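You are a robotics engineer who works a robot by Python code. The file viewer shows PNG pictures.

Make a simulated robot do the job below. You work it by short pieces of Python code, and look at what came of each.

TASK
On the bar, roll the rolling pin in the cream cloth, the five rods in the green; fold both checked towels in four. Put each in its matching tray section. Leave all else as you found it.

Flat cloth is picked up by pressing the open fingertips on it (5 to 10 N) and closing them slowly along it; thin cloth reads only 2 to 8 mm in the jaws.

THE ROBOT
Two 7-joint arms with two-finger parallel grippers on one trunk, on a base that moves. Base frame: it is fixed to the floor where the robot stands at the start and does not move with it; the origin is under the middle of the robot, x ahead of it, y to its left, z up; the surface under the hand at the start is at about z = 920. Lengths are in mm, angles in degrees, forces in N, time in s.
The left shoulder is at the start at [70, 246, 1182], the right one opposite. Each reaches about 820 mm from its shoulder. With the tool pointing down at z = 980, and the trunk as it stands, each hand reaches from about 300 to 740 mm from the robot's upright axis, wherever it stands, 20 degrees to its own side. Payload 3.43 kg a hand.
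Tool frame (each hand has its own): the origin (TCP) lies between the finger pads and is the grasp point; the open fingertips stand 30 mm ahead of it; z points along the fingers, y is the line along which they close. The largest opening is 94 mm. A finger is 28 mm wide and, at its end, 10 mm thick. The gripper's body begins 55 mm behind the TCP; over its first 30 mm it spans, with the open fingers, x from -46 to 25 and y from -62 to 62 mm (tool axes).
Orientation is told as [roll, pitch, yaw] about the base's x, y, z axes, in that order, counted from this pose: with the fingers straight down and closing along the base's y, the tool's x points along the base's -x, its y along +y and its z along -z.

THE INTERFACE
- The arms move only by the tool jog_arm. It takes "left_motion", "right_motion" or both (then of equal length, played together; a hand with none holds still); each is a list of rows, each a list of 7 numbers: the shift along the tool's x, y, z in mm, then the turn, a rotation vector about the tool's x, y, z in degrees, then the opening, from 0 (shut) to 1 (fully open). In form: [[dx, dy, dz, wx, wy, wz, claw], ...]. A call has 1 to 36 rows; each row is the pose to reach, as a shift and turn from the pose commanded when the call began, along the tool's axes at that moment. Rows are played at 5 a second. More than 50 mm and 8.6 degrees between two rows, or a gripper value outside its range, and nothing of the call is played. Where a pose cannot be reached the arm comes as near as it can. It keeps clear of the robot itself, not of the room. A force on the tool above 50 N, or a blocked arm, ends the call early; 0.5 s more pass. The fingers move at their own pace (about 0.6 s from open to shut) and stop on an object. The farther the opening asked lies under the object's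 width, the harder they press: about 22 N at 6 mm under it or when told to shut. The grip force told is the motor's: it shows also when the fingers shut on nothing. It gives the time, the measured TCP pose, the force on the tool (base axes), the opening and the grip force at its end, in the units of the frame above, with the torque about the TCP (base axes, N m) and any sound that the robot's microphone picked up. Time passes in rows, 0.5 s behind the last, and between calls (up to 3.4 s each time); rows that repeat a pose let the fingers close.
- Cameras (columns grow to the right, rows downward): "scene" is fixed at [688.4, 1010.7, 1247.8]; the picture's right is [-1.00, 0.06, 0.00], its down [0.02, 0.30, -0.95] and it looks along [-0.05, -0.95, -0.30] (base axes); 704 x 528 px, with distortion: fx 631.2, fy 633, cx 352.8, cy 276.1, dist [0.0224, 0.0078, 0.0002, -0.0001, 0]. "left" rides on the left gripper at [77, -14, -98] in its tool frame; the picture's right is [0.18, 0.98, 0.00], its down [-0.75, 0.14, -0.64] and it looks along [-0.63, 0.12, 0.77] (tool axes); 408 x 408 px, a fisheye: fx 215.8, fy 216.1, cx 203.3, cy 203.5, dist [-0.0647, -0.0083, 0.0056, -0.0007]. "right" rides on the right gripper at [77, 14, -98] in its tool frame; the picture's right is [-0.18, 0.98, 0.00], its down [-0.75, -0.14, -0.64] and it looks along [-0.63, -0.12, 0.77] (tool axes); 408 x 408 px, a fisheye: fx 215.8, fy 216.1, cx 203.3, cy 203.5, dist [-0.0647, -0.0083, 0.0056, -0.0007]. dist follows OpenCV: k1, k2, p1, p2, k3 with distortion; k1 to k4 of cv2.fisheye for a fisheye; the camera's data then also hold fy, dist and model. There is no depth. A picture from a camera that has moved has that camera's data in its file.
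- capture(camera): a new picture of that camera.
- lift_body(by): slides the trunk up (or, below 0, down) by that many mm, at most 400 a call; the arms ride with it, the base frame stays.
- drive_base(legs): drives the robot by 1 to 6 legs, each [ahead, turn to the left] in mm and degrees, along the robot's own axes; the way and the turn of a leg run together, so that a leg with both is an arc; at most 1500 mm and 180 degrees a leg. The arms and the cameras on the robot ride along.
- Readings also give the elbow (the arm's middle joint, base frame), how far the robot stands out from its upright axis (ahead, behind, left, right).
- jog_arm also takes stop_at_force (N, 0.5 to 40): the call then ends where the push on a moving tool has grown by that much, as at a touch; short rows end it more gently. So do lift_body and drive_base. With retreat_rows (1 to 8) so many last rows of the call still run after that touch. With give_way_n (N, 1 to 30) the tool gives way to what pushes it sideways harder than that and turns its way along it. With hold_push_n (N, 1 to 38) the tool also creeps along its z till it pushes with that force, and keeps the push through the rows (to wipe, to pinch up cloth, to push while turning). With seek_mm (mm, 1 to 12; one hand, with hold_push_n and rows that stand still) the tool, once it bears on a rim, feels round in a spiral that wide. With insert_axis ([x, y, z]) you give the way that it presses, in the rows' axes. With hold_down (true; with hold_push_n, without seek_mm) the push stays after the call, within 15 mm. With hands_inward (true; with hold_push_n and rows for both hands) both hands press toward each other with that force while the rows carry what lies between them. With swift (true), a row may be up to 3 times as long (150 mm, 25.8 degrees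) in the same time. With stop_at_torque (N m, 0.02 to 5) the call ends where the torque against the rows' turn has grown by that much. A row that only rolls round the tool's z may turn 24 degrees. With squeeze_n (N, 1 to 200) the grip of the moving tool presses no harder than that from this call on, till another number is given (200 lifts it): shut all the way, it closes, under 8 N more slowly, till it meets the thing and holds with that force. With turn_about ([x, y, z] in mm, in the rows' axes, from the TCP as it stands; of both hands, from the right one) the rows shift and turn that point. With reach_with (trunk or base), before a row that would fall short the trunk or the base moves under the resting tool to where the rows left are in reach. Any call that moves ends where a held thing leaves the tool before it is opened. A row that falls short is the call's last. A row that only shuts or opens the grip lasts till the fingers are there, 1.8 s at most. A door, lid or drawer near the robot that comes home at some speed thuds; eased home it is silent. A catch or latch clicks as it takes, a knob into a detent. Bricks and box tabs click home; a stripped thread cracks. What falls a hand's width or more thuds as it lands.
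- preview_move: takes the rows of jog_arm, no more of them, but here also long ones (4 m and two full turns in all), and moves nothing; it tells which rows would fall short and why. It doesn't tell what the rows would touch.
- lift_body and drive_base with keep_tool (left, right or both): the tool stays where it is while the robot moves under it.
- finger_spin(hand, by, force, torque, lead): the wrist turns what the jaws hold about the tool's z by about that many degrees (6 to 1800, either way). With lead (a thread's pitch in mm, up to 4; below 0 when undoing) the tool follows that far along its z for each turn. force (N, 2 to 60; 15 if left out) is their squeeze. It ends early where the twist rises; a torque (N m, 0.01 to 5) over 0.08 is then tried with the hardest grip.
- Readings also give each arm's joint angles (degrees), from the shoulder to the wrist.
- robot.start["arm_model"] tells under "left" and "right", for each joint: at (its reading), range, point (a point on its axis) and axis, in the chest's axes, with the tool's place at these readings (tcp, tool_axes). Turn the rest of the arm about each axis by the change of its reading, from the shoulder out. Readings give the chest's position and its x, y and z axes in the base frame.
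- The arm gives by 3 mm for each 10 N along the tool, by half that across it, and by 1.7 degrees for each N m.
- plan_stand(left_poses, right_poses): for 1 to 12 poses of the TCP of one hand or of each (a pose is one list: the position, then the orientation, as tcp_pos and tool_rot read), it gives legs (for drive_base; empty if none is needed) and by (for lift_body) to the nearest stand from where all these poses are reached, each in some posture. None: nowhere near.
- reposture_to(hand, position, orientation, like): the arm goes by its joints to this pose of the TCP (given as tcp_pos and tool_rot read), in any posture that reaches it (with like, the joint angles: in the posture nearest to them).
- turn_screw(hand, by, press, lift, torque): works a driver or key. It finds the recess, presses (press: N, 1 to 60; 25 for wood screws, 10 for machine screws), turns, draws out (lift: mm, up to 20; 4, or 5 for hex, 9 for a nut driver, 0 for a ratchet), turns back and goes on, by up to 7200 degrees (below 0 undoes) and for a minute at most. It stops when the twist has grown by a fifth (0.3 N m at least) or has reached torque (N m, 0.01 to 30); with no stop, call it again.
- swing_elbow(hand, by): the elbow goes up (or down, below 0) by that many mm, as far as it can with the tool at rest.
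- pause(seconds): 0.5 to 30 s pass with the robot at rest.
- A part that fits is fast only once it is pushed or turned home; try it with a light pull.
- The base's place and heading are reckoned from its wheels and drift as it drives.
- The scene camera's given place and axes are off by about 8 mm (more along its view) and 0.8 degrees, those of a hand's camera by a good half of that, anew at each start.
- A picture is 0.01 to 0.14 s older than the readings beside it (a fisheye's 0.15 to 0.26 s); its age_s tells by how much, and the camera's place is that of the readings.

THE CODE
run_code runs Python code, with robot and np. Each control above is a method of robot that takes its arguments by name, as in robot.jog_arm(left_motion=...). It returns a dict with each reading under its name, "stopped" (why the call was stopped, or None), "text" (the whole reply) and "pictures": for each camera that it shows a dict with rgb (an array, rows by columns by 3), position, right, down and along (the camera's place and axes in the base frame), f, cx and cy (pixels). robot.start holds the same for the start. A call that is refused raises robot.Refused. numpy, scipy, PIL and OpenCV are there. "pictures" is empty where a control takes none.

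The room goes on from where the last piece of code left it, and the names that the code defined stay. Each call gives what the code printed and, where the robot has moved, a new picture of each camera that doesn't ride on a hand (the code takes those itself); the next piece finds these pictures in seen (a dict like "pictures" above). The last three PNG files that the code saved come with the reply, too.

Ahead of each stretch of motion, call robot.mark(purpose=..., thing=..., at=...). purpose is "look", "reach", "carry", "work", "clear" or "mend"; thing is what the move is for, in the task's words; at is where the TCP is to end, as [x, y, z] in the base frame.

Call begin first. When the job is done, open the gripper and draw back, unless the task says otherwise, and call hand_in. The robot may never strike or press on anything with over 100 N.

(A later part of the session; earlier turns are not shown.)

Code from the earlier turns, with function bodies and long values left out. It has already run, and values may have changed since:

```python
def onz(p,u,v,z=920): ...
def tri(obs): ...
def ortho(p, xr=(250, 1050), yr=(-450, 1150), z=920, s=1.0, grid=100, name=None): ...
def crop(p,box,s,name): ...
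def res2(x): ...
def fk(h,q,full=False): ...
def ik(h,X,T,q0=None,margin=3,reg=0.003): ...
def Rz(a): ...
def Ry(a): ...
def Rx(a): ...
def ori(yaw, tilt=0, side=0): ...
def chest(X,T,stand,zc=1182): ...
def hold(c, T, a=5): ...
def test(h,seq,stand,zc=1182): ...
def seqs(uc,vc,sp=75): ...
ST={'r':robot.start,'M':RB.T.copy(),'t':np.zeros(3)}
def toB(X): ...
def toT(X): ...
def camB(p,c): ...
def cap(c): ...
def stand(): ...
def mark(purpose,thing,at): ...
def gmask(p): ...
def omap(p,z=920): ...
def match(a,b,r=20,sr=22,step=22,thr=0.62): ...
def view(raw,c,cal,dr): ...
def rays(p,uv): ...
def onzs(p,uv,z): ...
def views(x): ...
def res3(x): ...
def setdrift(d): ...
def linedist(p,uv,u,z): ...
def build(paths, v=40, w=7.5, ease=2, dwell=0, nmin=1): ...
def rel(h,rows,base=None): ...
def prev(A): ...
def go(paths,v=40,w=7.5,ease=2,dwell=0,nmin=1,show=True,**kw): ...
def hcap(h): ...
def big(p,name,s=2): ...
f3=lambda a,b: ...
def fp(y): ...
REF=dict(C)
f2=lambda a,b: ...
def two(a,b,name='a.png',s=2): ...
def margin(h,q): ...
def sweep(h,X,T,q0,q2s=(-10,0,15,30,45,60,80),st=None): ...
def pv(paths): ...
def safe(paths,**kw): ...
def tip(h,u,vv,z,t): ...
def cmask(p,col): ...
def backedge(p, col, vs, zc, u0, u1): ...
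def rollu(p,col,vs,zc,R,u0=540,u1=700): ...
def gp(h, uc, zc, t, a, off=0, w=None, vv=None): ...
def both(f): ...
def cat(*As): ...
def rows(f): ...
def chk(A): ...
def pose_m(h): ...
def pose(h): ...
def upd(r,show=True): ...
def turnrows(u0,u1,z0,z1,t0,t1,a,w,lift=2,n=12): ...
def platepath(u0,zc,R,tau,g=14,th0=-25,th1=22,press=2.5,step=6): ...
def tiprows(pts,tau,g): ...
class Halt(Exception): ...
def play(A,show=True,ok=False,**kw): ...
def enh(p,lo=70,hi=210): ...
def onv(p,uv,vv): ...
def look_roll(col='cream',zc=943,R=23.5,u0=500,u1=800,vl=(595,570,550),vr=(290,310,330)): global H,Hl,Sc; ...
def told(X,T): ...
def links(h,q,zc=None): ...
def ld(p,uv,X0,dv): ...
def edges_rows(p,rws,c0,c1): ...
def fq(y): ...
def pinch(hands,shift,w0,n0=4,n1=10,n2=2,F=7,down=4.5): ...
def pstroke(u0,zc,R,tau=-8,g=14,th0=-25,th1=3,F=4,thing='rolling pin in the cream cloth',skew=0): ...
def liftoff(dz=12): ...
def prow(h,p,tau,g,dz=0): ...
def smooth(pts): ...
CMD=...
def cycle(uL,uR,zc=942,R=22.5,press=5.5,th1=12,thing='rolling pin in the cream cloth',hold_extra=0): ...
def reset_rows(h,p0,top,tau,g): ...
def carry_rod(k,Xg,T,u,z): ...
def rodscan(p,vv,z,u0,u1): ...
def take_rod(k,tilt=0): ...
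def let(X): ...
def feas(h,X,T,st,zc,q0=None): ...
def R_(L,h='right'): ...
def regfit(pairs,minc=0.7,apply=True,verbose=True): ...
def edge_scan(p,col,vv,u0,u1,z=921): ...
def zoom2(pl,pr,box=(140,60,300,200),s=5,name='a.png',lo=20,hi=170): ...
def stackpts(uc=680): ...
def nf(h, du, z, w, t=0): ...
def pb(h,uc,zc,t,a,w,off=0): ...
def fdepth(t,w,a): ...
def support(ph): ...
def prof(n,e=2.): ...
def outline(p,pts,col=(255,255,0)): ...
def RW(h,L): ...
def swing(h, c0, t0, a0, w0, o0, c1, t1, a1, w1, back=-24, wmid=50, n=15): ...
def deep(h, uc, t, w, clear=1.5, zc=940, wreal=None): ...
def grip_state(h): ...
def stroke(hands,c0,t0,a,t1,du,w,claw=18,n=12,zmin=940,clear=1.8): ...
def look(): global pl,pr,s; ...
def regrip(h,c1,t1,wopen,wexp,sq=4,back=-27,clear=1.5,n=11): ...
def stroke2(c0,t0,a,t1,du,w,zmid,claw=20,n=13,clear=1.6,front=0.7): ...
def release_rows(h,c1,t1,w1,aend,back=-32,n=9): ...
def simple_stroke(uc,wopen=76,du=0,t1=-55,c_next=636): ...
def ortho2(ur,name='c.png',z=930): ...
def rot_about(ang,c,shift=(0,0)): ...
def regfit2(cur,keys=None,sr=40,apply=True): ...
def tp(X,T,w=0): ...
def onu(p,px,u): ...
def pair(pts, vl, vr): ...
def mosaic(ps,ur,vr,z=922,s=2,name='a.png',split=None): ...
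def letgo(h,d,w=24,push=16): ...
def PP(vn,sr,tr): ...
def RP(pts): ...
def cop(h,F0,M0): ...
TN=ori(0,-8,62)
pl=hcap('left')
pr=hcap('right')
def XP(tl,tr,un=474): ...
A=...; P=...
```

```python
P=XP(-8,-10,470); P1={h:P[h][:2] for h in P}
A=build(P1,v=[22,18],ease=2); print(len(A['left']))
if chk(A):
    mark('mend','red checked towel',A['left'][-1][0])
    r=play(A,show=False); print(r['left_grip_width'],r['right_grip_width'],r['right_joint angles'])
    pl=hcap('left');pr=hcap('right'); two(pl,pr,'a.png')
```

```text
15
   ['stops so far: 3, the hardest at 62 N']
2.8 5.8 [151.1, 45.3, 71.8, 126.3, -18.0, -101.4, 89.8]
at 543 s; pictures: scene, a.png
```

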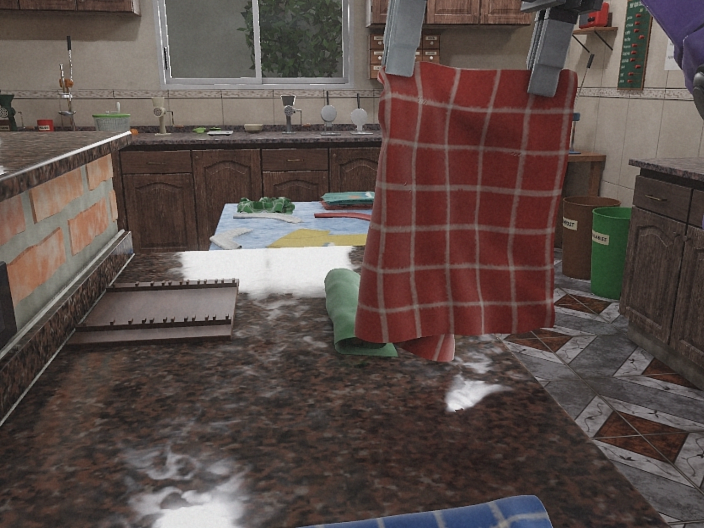

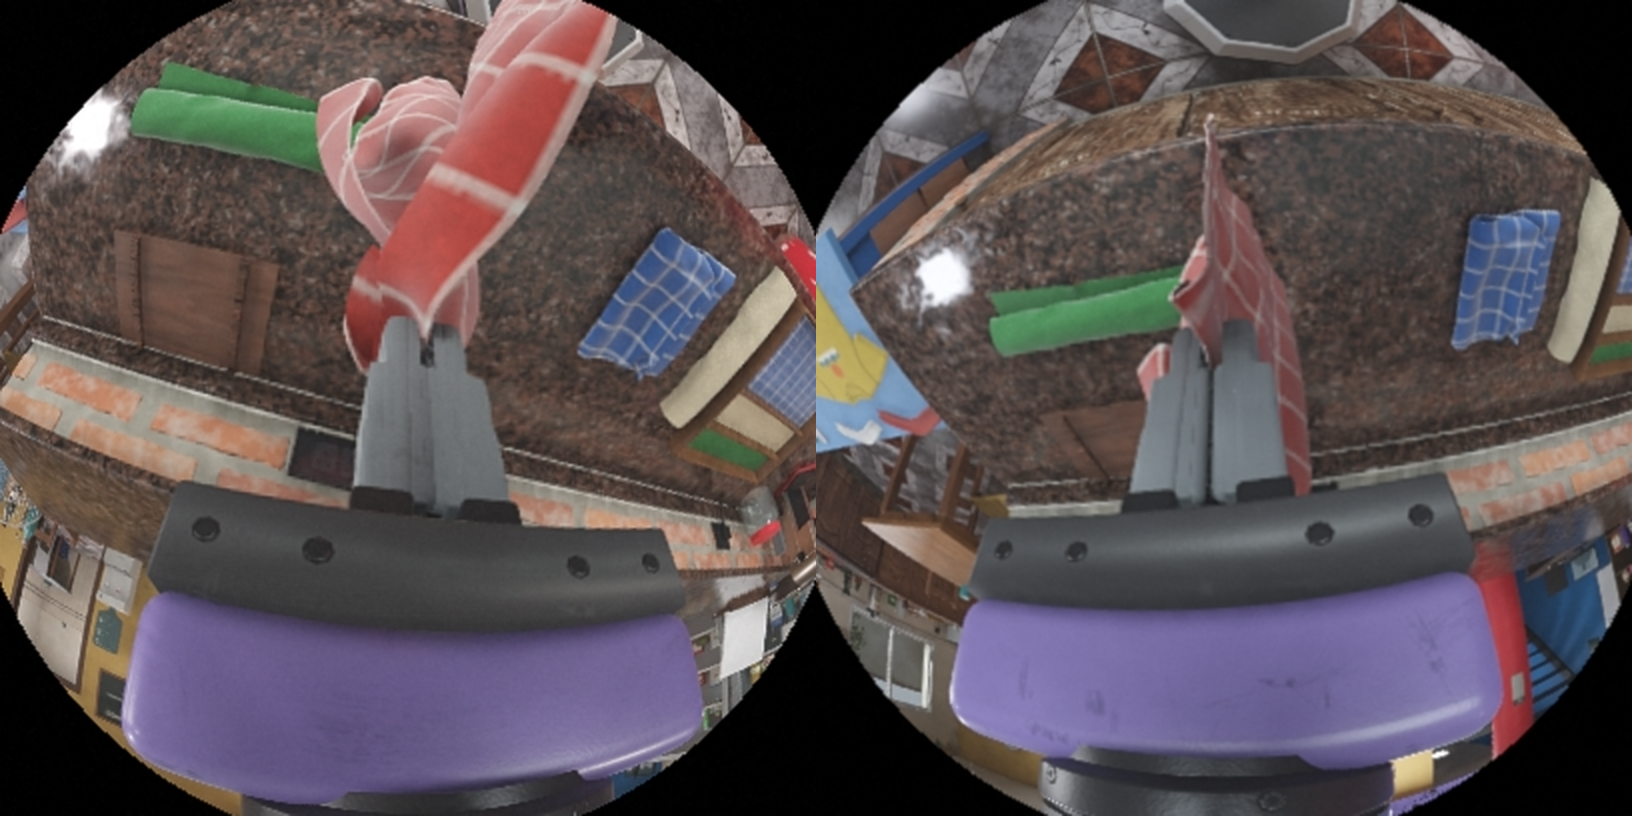

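```python
pl=hcap('left');pr=hcap('right');ps=cap('scene')
crop(ps,(330,280,580,380),5,'a.png'); crop(pr,(170,40,270,260),4,'b.png')
print("D'",tri([(pr,197,58),(ps,554,324)]))
for px in [(454,361),(358,338),(385,344),(500,334)]: print(px,[np.round(onv(ps,px,v)) for v in (260,280,300)])
```

```text
D' (array([429.84, 274.1 , 966.77]), [array([ 0.5, -1.2]), array([-2.1, -0.6])])
(454, 361) [array([546., 260., 918.]), array([552., 280., 927.]), array([559., 300., 937.])]
(358, 338) [array([667., 260., 955.]), array([669., 280., 963.]), array([672., 300., 972.])]
(385, 344) [array([633., 260., 945.]), array([637., 280., 954.]), array([641., 300., 963.])]
(500, 334) [array([489., 260., 950.]), array([497., 280., 959.]), array([505., 300., 968.])]
at 546 s; pictures: a.png, b.png
```

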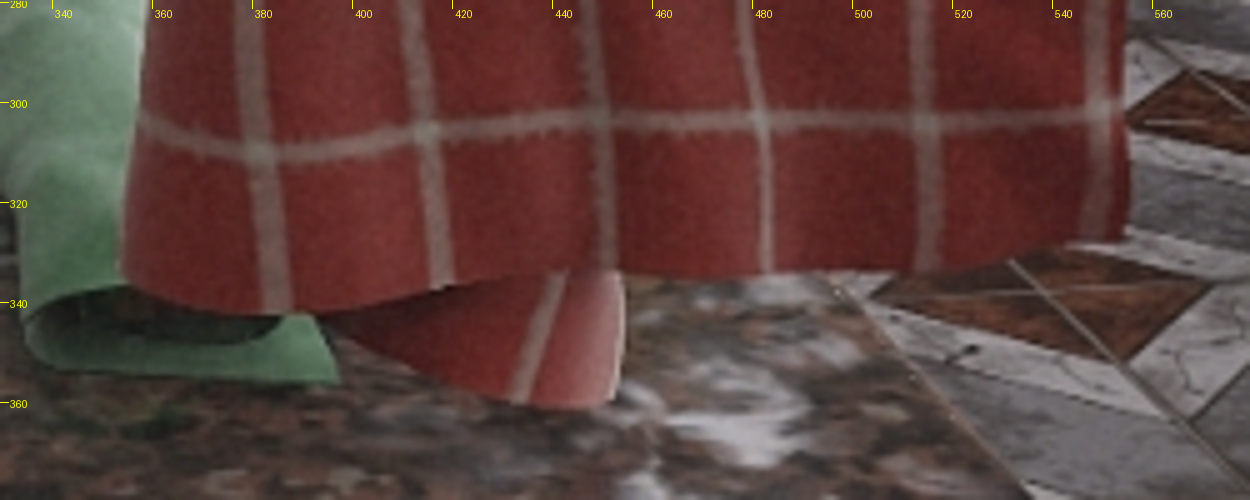

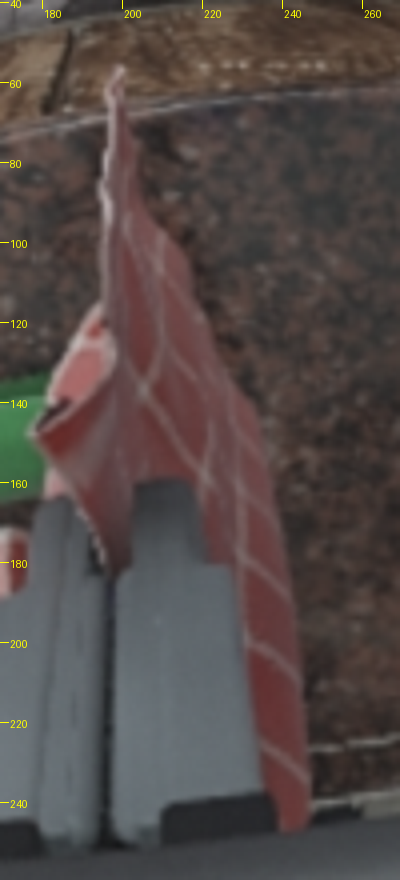

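```python
un,uf=470,626
L=[((uf,285,1226),ori(10,-8)),((uf,320,1212),ori(10,-8)),((uf,365,1203),ori(10,-8)),((uf,428,1150),ori(10,-6)),((uf,505,1045),ori(10,-3)),((uf+5,535,1000),ori(10,0))]
R=[((un,285,1206),ori(0,-10)),((un,320,1192),ori(0,-10)),((un,365,1183),ori(0,-10)),((un,425,1132),ori(0,-8)),((un,495,1035),ori(0,-6)),((un+5,520,995),ori(0,-4))]
P={'left':[tp(*a,0) for a in L],'right':[tp(*a,0) for a in R]}
A=build(P,v=[12,13,16,22,28,20],ease=2); print(len(A['left']))
if chk(A):
    mark('mend','red checked towel',A['left'][-1][0])
    r=play(A,show=False); print(r['left_grip_width'],r['right_grip_width'],r['right_joint angles'])
    pl=hcap('left');pr=hcap('right'); two(pl,pr,'a.png')
    mosaic([pl,pr],(400,720),(200,620),z=922,s=2.5,name='b.png')
```

```text
22
   ['stops so far: 3, the hardest at 62 N']
2.8 5.8 [127.9, -15.0, 67.8, 106.1, -44.5, -62.7, 106.3]
at 551 s; pictures: scene, a.png, b.png
```

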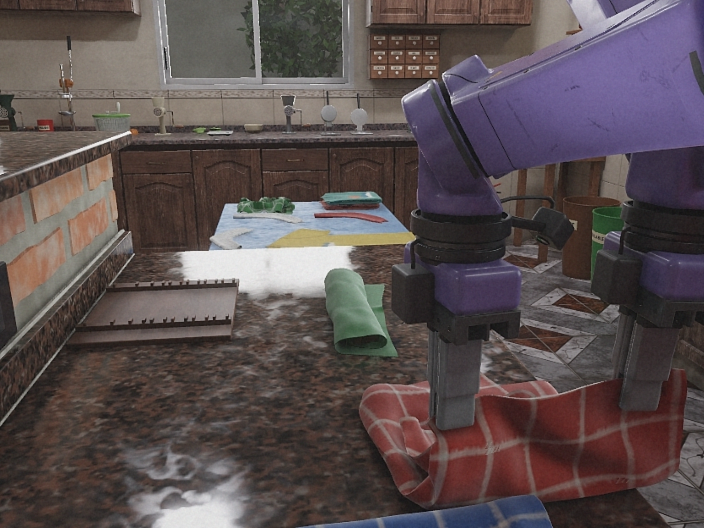

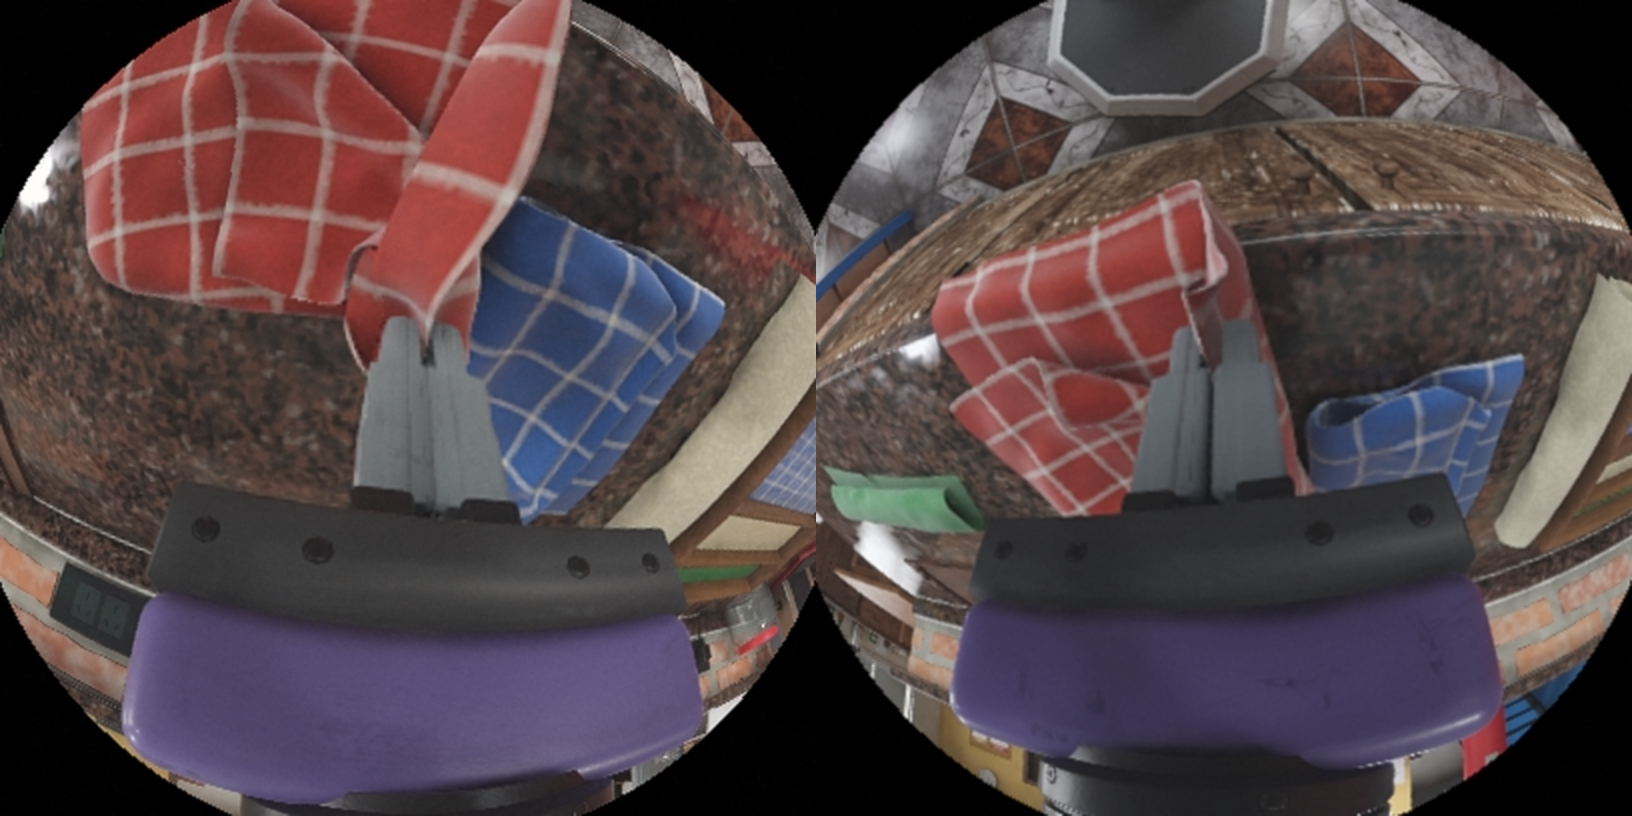

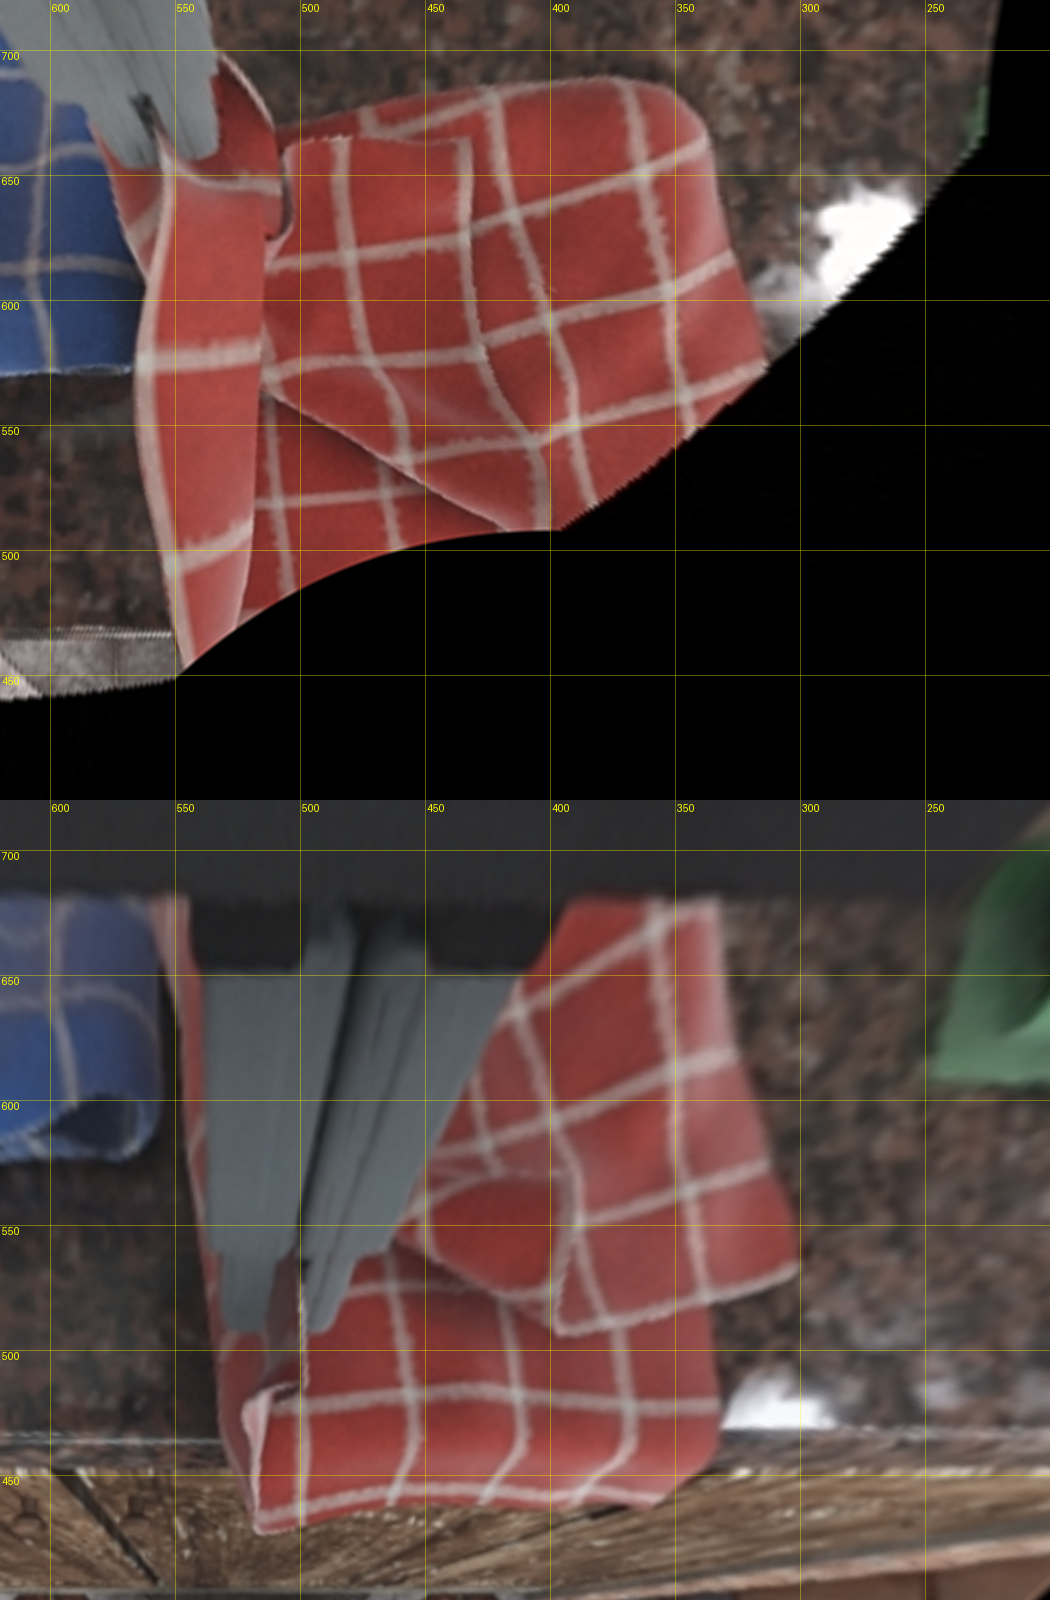

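```python
Xl,Tl=pose('left'); Xr,Tr=pose('right')
mark('clear','red checked towel',Xl+[0,5,20])
A={'left':[(Xl+[0,4,-8],Tl,0),(Xl+[0,8,-14],Tl,20/94),(Xl+[0,10,-14],Tl,40/94),(Xl+[0,10,-6],Tl,40/94)],
   'right':[(Xr+[3,5,-8],Tr,0),(Xr+[6,10,-14],Tr,25/94),(Xr+[6,12,-14],Tr,50/94),(Xr+[6,12,-6],Tr,50/94)]}
r=play(A,show=False)
TN=ori(0,0,1.2); TF=ori(0,-4)
P={'left':[tp((650,530,1035),ori(6,0),40),tp((705,480,1035),TF,40),tp((715,455,1030),TF,40)],
   'right':[tp((490,505,1030),ori(0,-3),42),tp((535,350,985),TN,30),tp((544,331,929),TN,30)]}
A=build(P,v=[28,40,18],ease=1); print(len(A['left']))
if chk(A):
    mark('reach','red checked towel',A['right'][-1][0])
    r=play(A,show=False)
    pl=hcap('left');pr=hcap('right'); two(pl,pr,'a.png')
    ortho(pr,(430,620),(270,460),z=922,s=5,grid=20,name='b.png')
```

```text
['stops so far: 3, the hardest at 62 N']
11
   ['stops so far: 3, the hardest at 62 N']
at 555 s; pictures: scene, a.png, b.png
```

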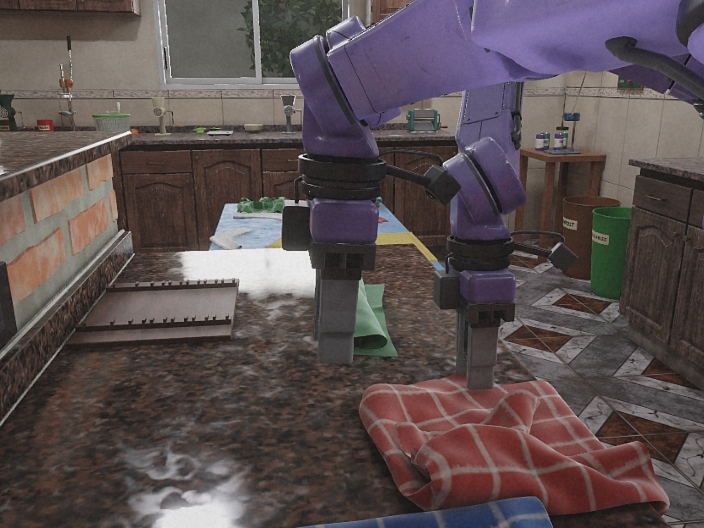

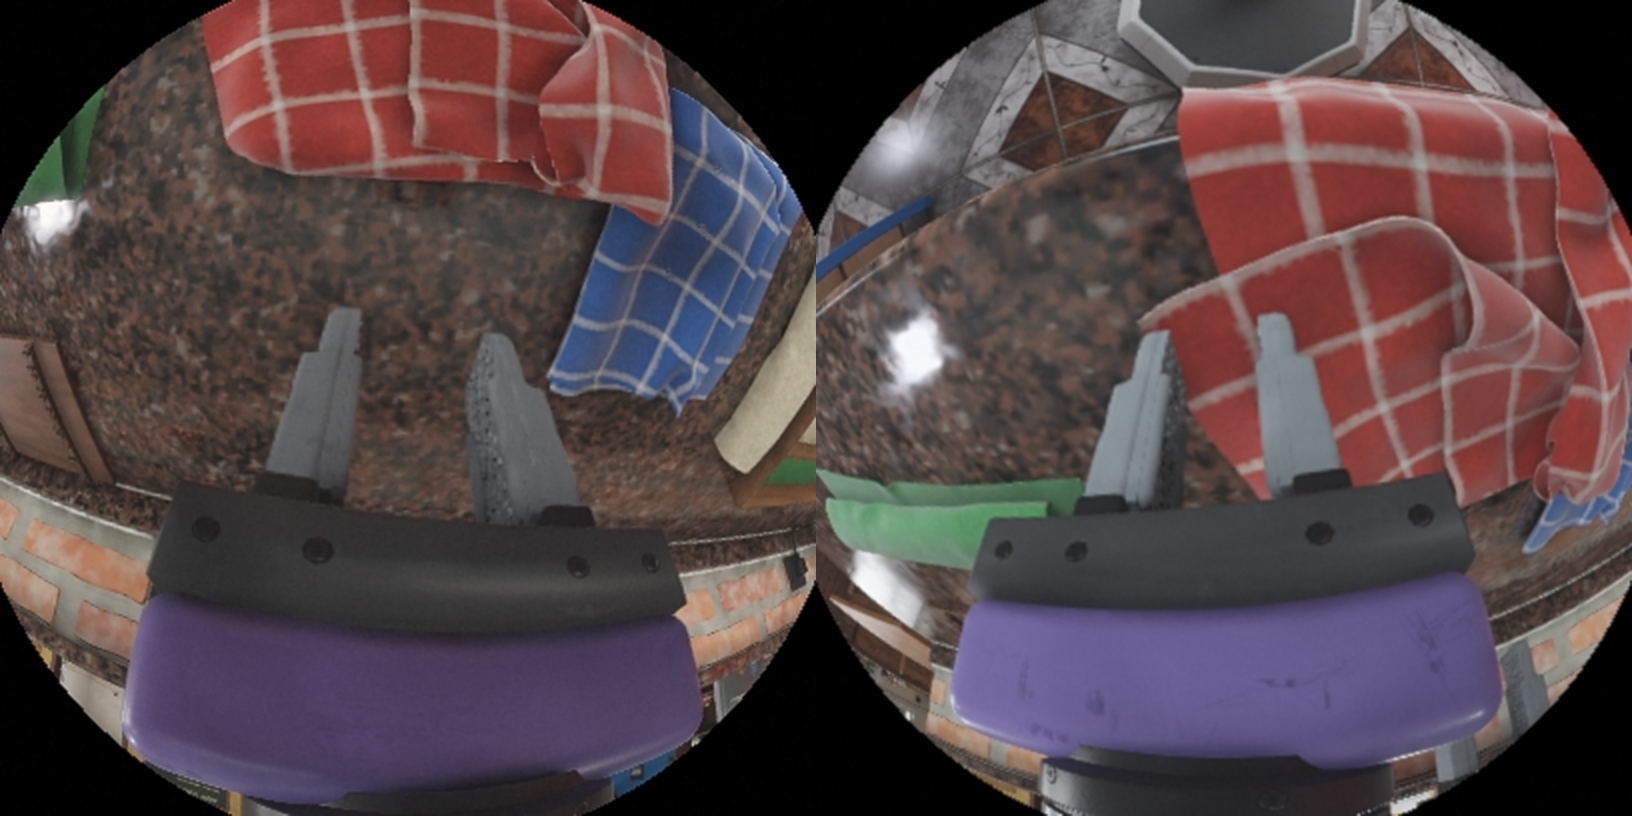

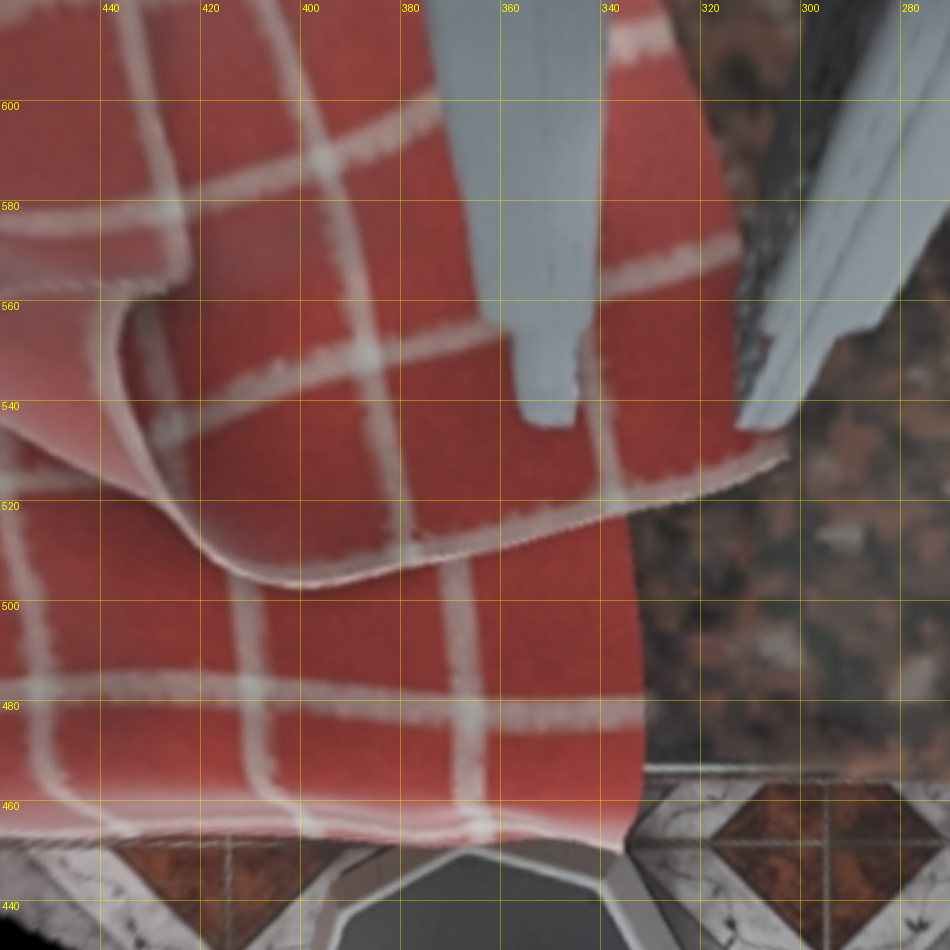

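```python
r0=ST['r']; F0=np.array(r0['right_ft_force']); M0=np.array(r0['right_ft_torque'])
mark('mend','red checked towel',(446,374,972))
T=ori(12,0,1.1); X=tp((541,332,924),T)[0]; c=T[:,1].copy(); c[2]=0; n=7; w0=30
rw=[(X+[0,0,4],ori(6,0,1.1),w0/94)]+[(X,T,w0/94)]*3+[(X+c*w0/2*min(k,n)/n,T,w0/94*(1-(k-1)/n)) for k in range(1,n+2)]
r=play({'right':rw+[rw[-1]]*2},show=False,hold_push_n=7); cop('right',F0,M0)
CMD['right']=None
P={'right':[tp((520,352,948),ori(9,0),0),tp((470,370,952),ori(2,0),0),tp((446,374,940),ori(0,0),0)]}
r=safe(P,v=18,ease=1,show=False); print(r['right_grip_width'])
pl=hcap('left');pr=hcap('right'); two(pl,pr,'a.png')
mosaic([pl,pr],(400,720),(270,600),z=922,s=2.5,name='b.png')
```

```text
['stops so far: 3, the hardest at 62 N']
right F [ 0.7 -0.7  6.4] cop v,u [-9.1 -2.2] [538.06 345.72 952.3 ] 0.0 0.9
   ['stops so far: 3, the hardest at 62 N']
0.0
at 564 s; pictures: scene, a.png, b.png
```

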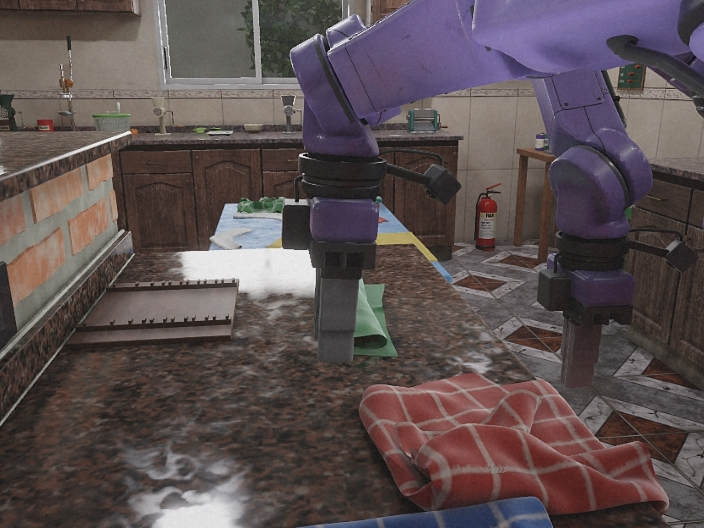

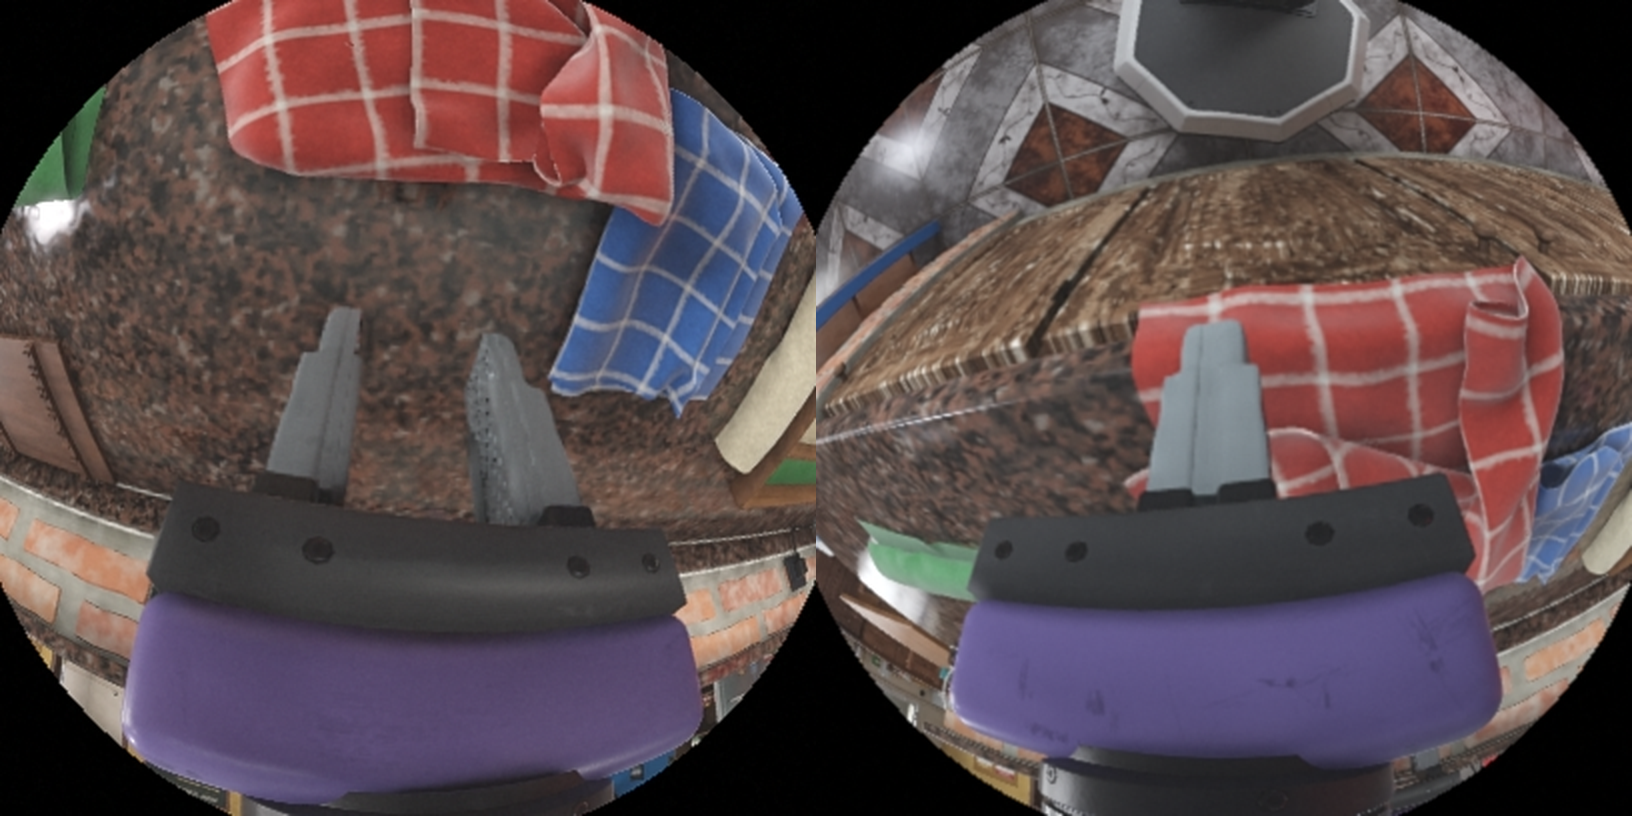

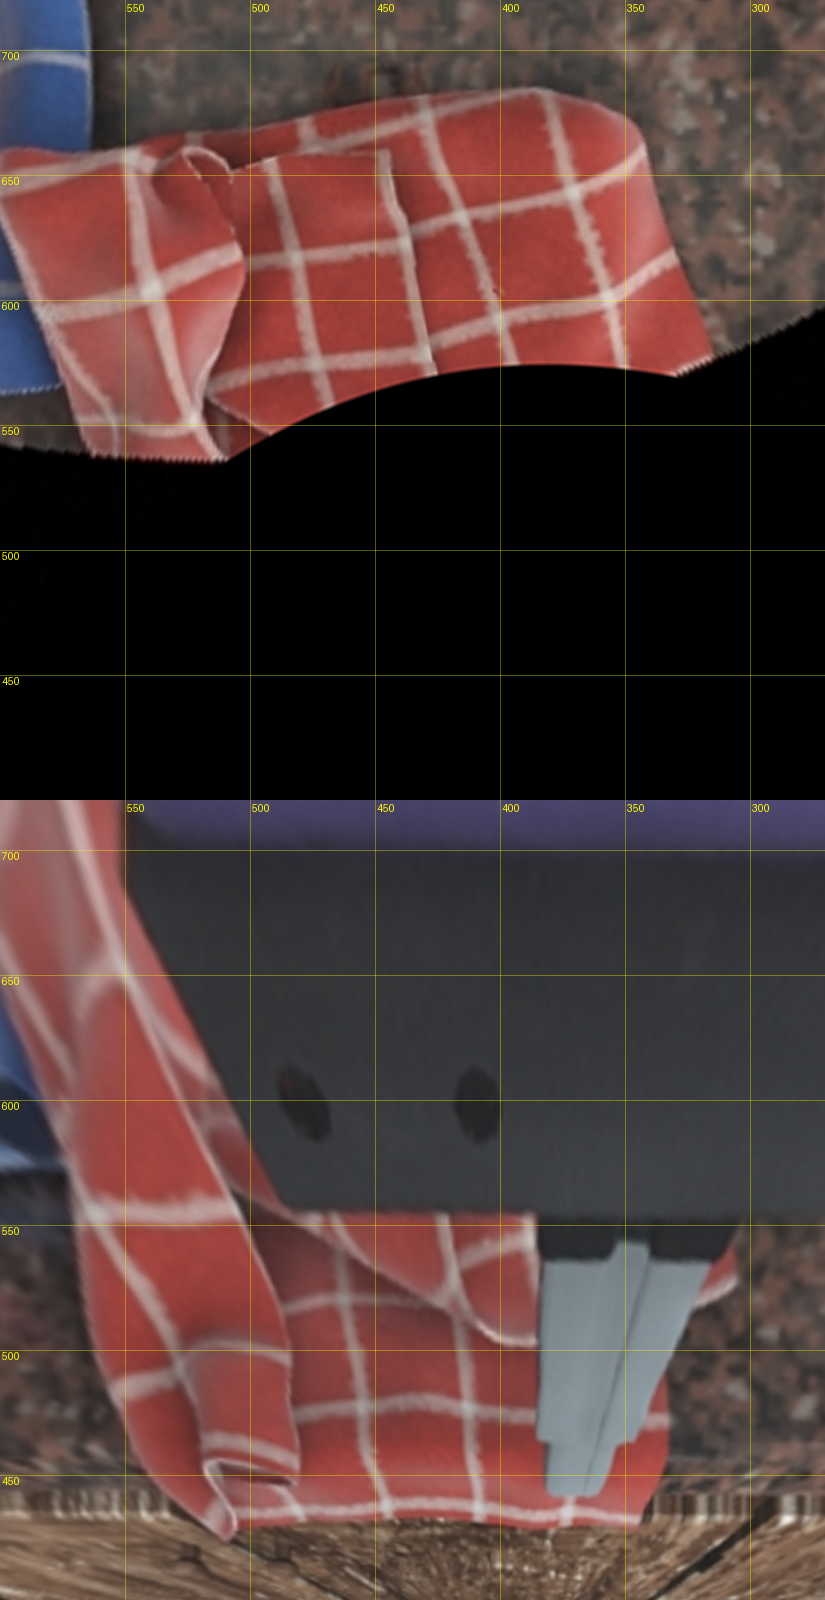

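```python
mark('mend','red checked towel',(541,341,953))
TN=ori(12,0,0.7)
P={'right':[tp((490,358,955),ori(6,0,0.4),35),tp((532,344,945),TN,48),tp((540,341,930),TN,48)]}
r=safe(P,v=20,ease=1,show=False)
pr=hcap('right')
ortho(pr,(470,620),(270,460),z=922,s=5,grid=20,name='b.png')
```

```text
['stops so far: 3, the hardest at 62 N']
at 566 s; pictures: scene, b.png
```

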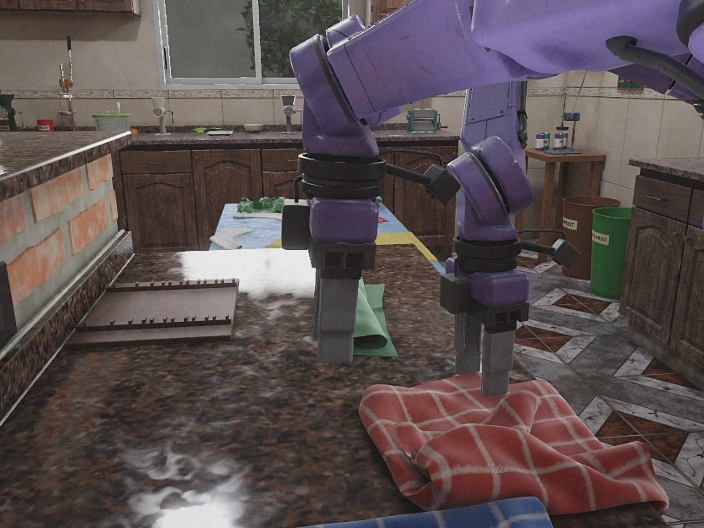

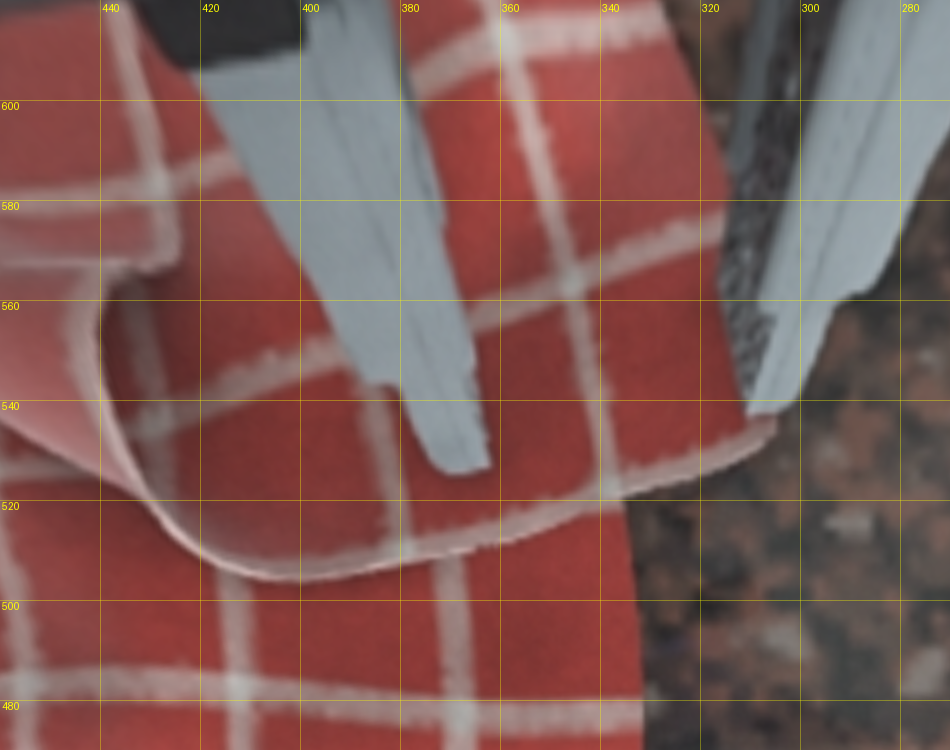

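```python
r0=ST['r']; F0=np.array(r0['right_ft_force']); M0=np.array(r0['right_ft_torque'])
X=tp((539,349,924),TN)[0]
r=play({'right':[(X+[0,0,5],TN,48/94)]+[(X,TN,48/94)]*4},show=False,hold_push_n=8); cop('right',F0,M0)
pr=hcap('right'); ortho(pr,(470,620),(270,460),z=922,s=5,grid=20,name='b.png')
```

```text
['stops so far: 3, the hardest at 62 N']
right F [-0.  -0.4  8.7] cop v,u [11.1 -8.6] [539.16 349.06 951.9 ] 47.8 0.4
at 567 s; pictures: scene, b.png
```

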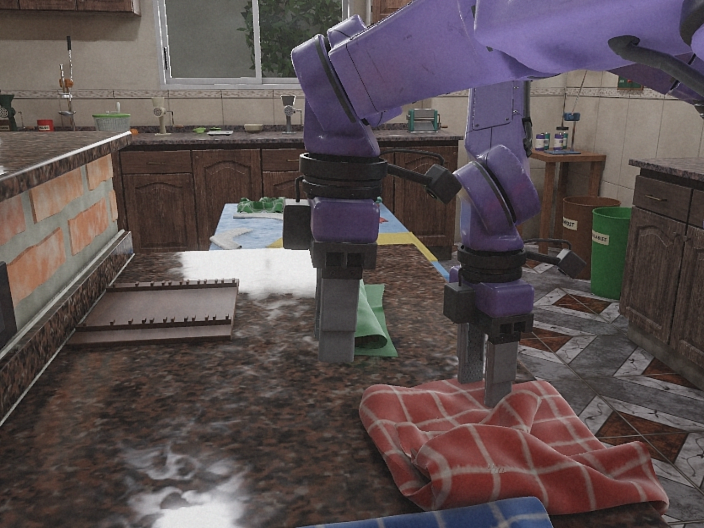

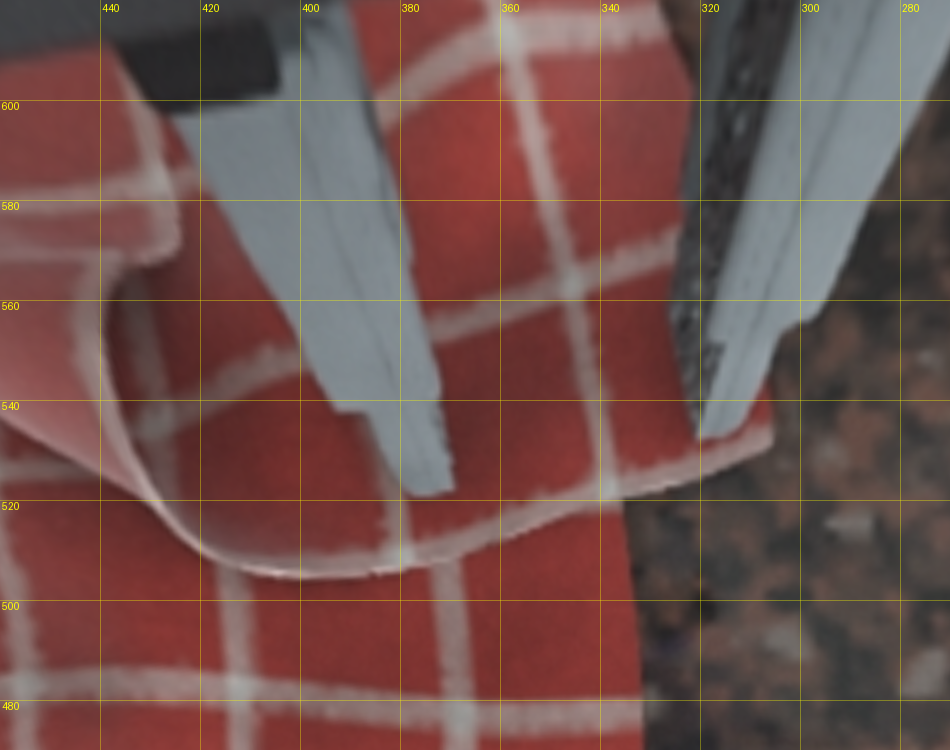

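```python
CMD['right']=None
X,T=pose('right'); c=T[:,1].copy(); c[2]=0; n=9; w0=48
rw=[(X+c*w0/2*min(k,n)/n,Rx(0.15 if k<4 else 0)@T,w0/94*(1-(k-1)/n)) for k in range(1,n+2)]
r=play({'right':rw+[rw[-1]]*2},show=False,hold_push_n=8); cop('right',F0,M0)
CMD['right']=None
if r['right_grip_width']>1.2:
    r=safe({'right':[tp((520,374,950),ori(9,0),0)]},v=16,ease=1,show=False); print(r['right_grip_width'])
pl=hcap('left');pr=hcap('right'); two(pl,pr,'a.png')
```

```text
['stops so far: 3, the hardest at 62 N']
right F [ 0.7 -1.4  8.6] cop v,u [-8.1  3.7] [533.91 371.39 953.7 ] 8.4 0.6
   ['stops so far: 3, the hardest at 62 N']
3.0
at 571 s; pictures: scene, a.png
```

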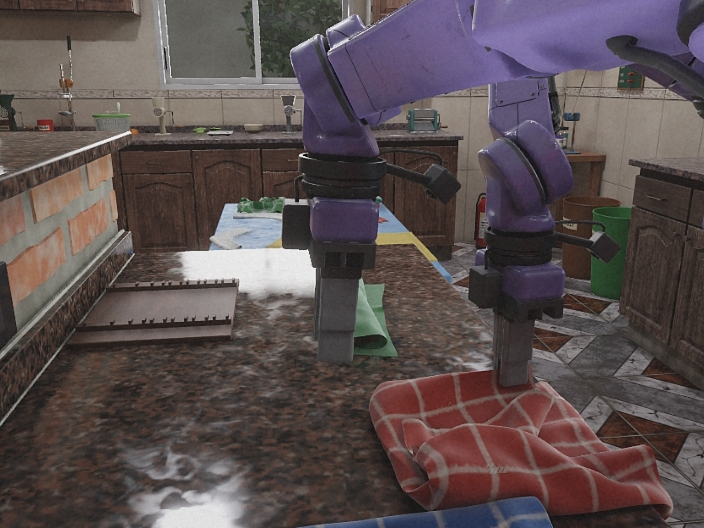

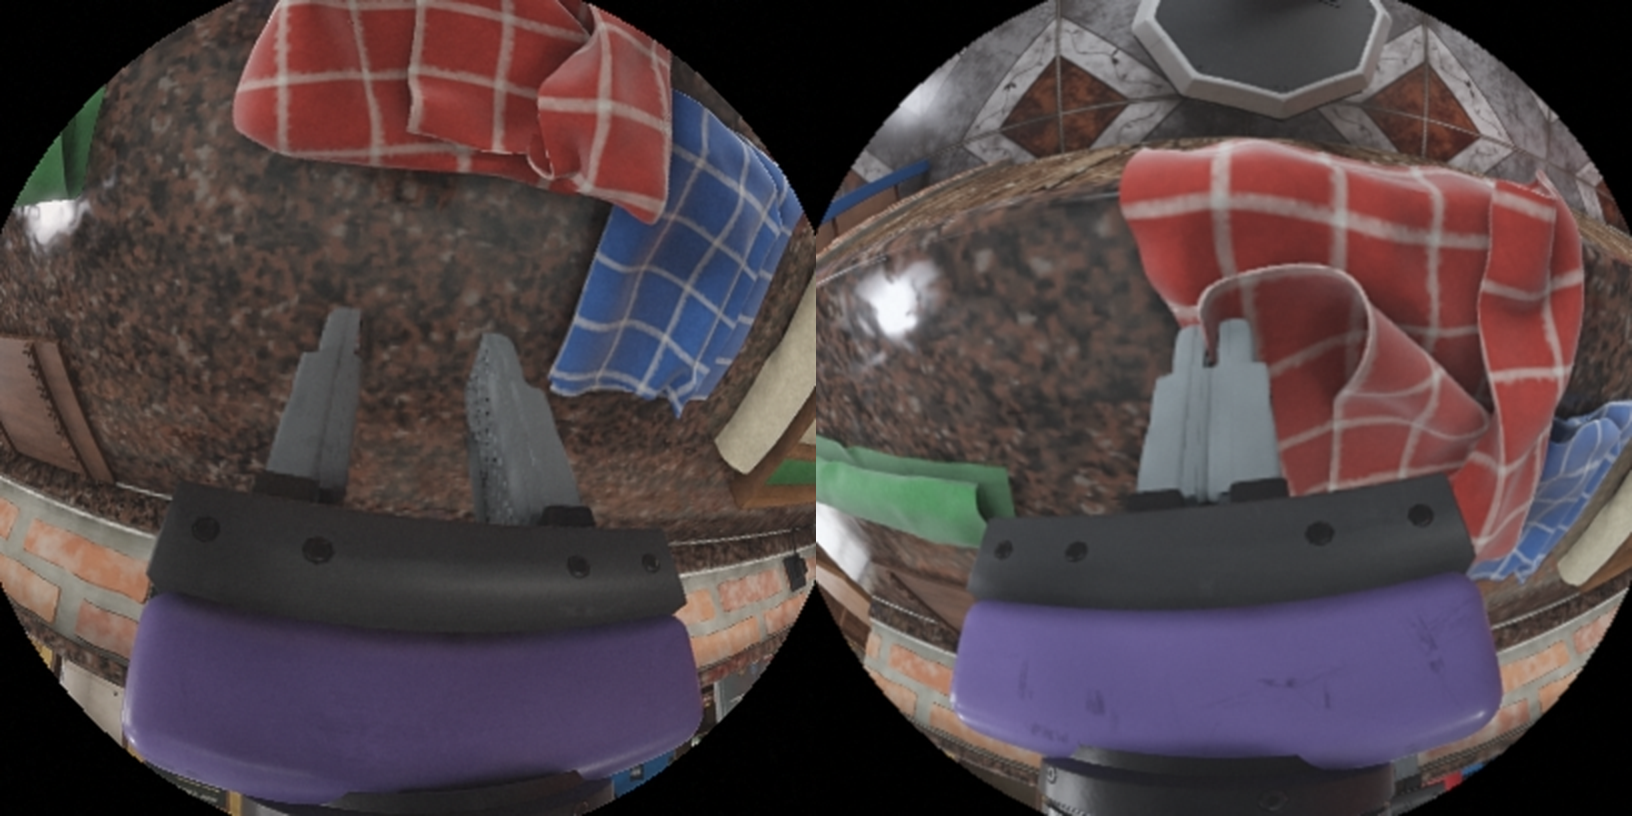

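```python
pl=hcap('left');pr=hcap('right');ps=cap('scene')
crop(pr,(130,60,300,220),6,'a.png'); crop(ps,(350,340,600,460),5,'b.png'); crop(pl,(100,0,240,100),6,'c.png')
for px in [(154,103),(168,140),(181,158)]: print([np.round(onz(pr,*px,z)) for z in (922,935,948)])
```

```text
[array([470., 339., 922.]), array([467., 342., 935.]), array([465., 345., 948.])]
[array([502., 347., 922.]), array([496., 350., 935.]), array([491., 352., 948.])]
[array([518., 357., 922.]), array([511., 358., 935.]), array([505., 360., 948.])]
at 571 s; pictures: a.png, b.png, c.png
```

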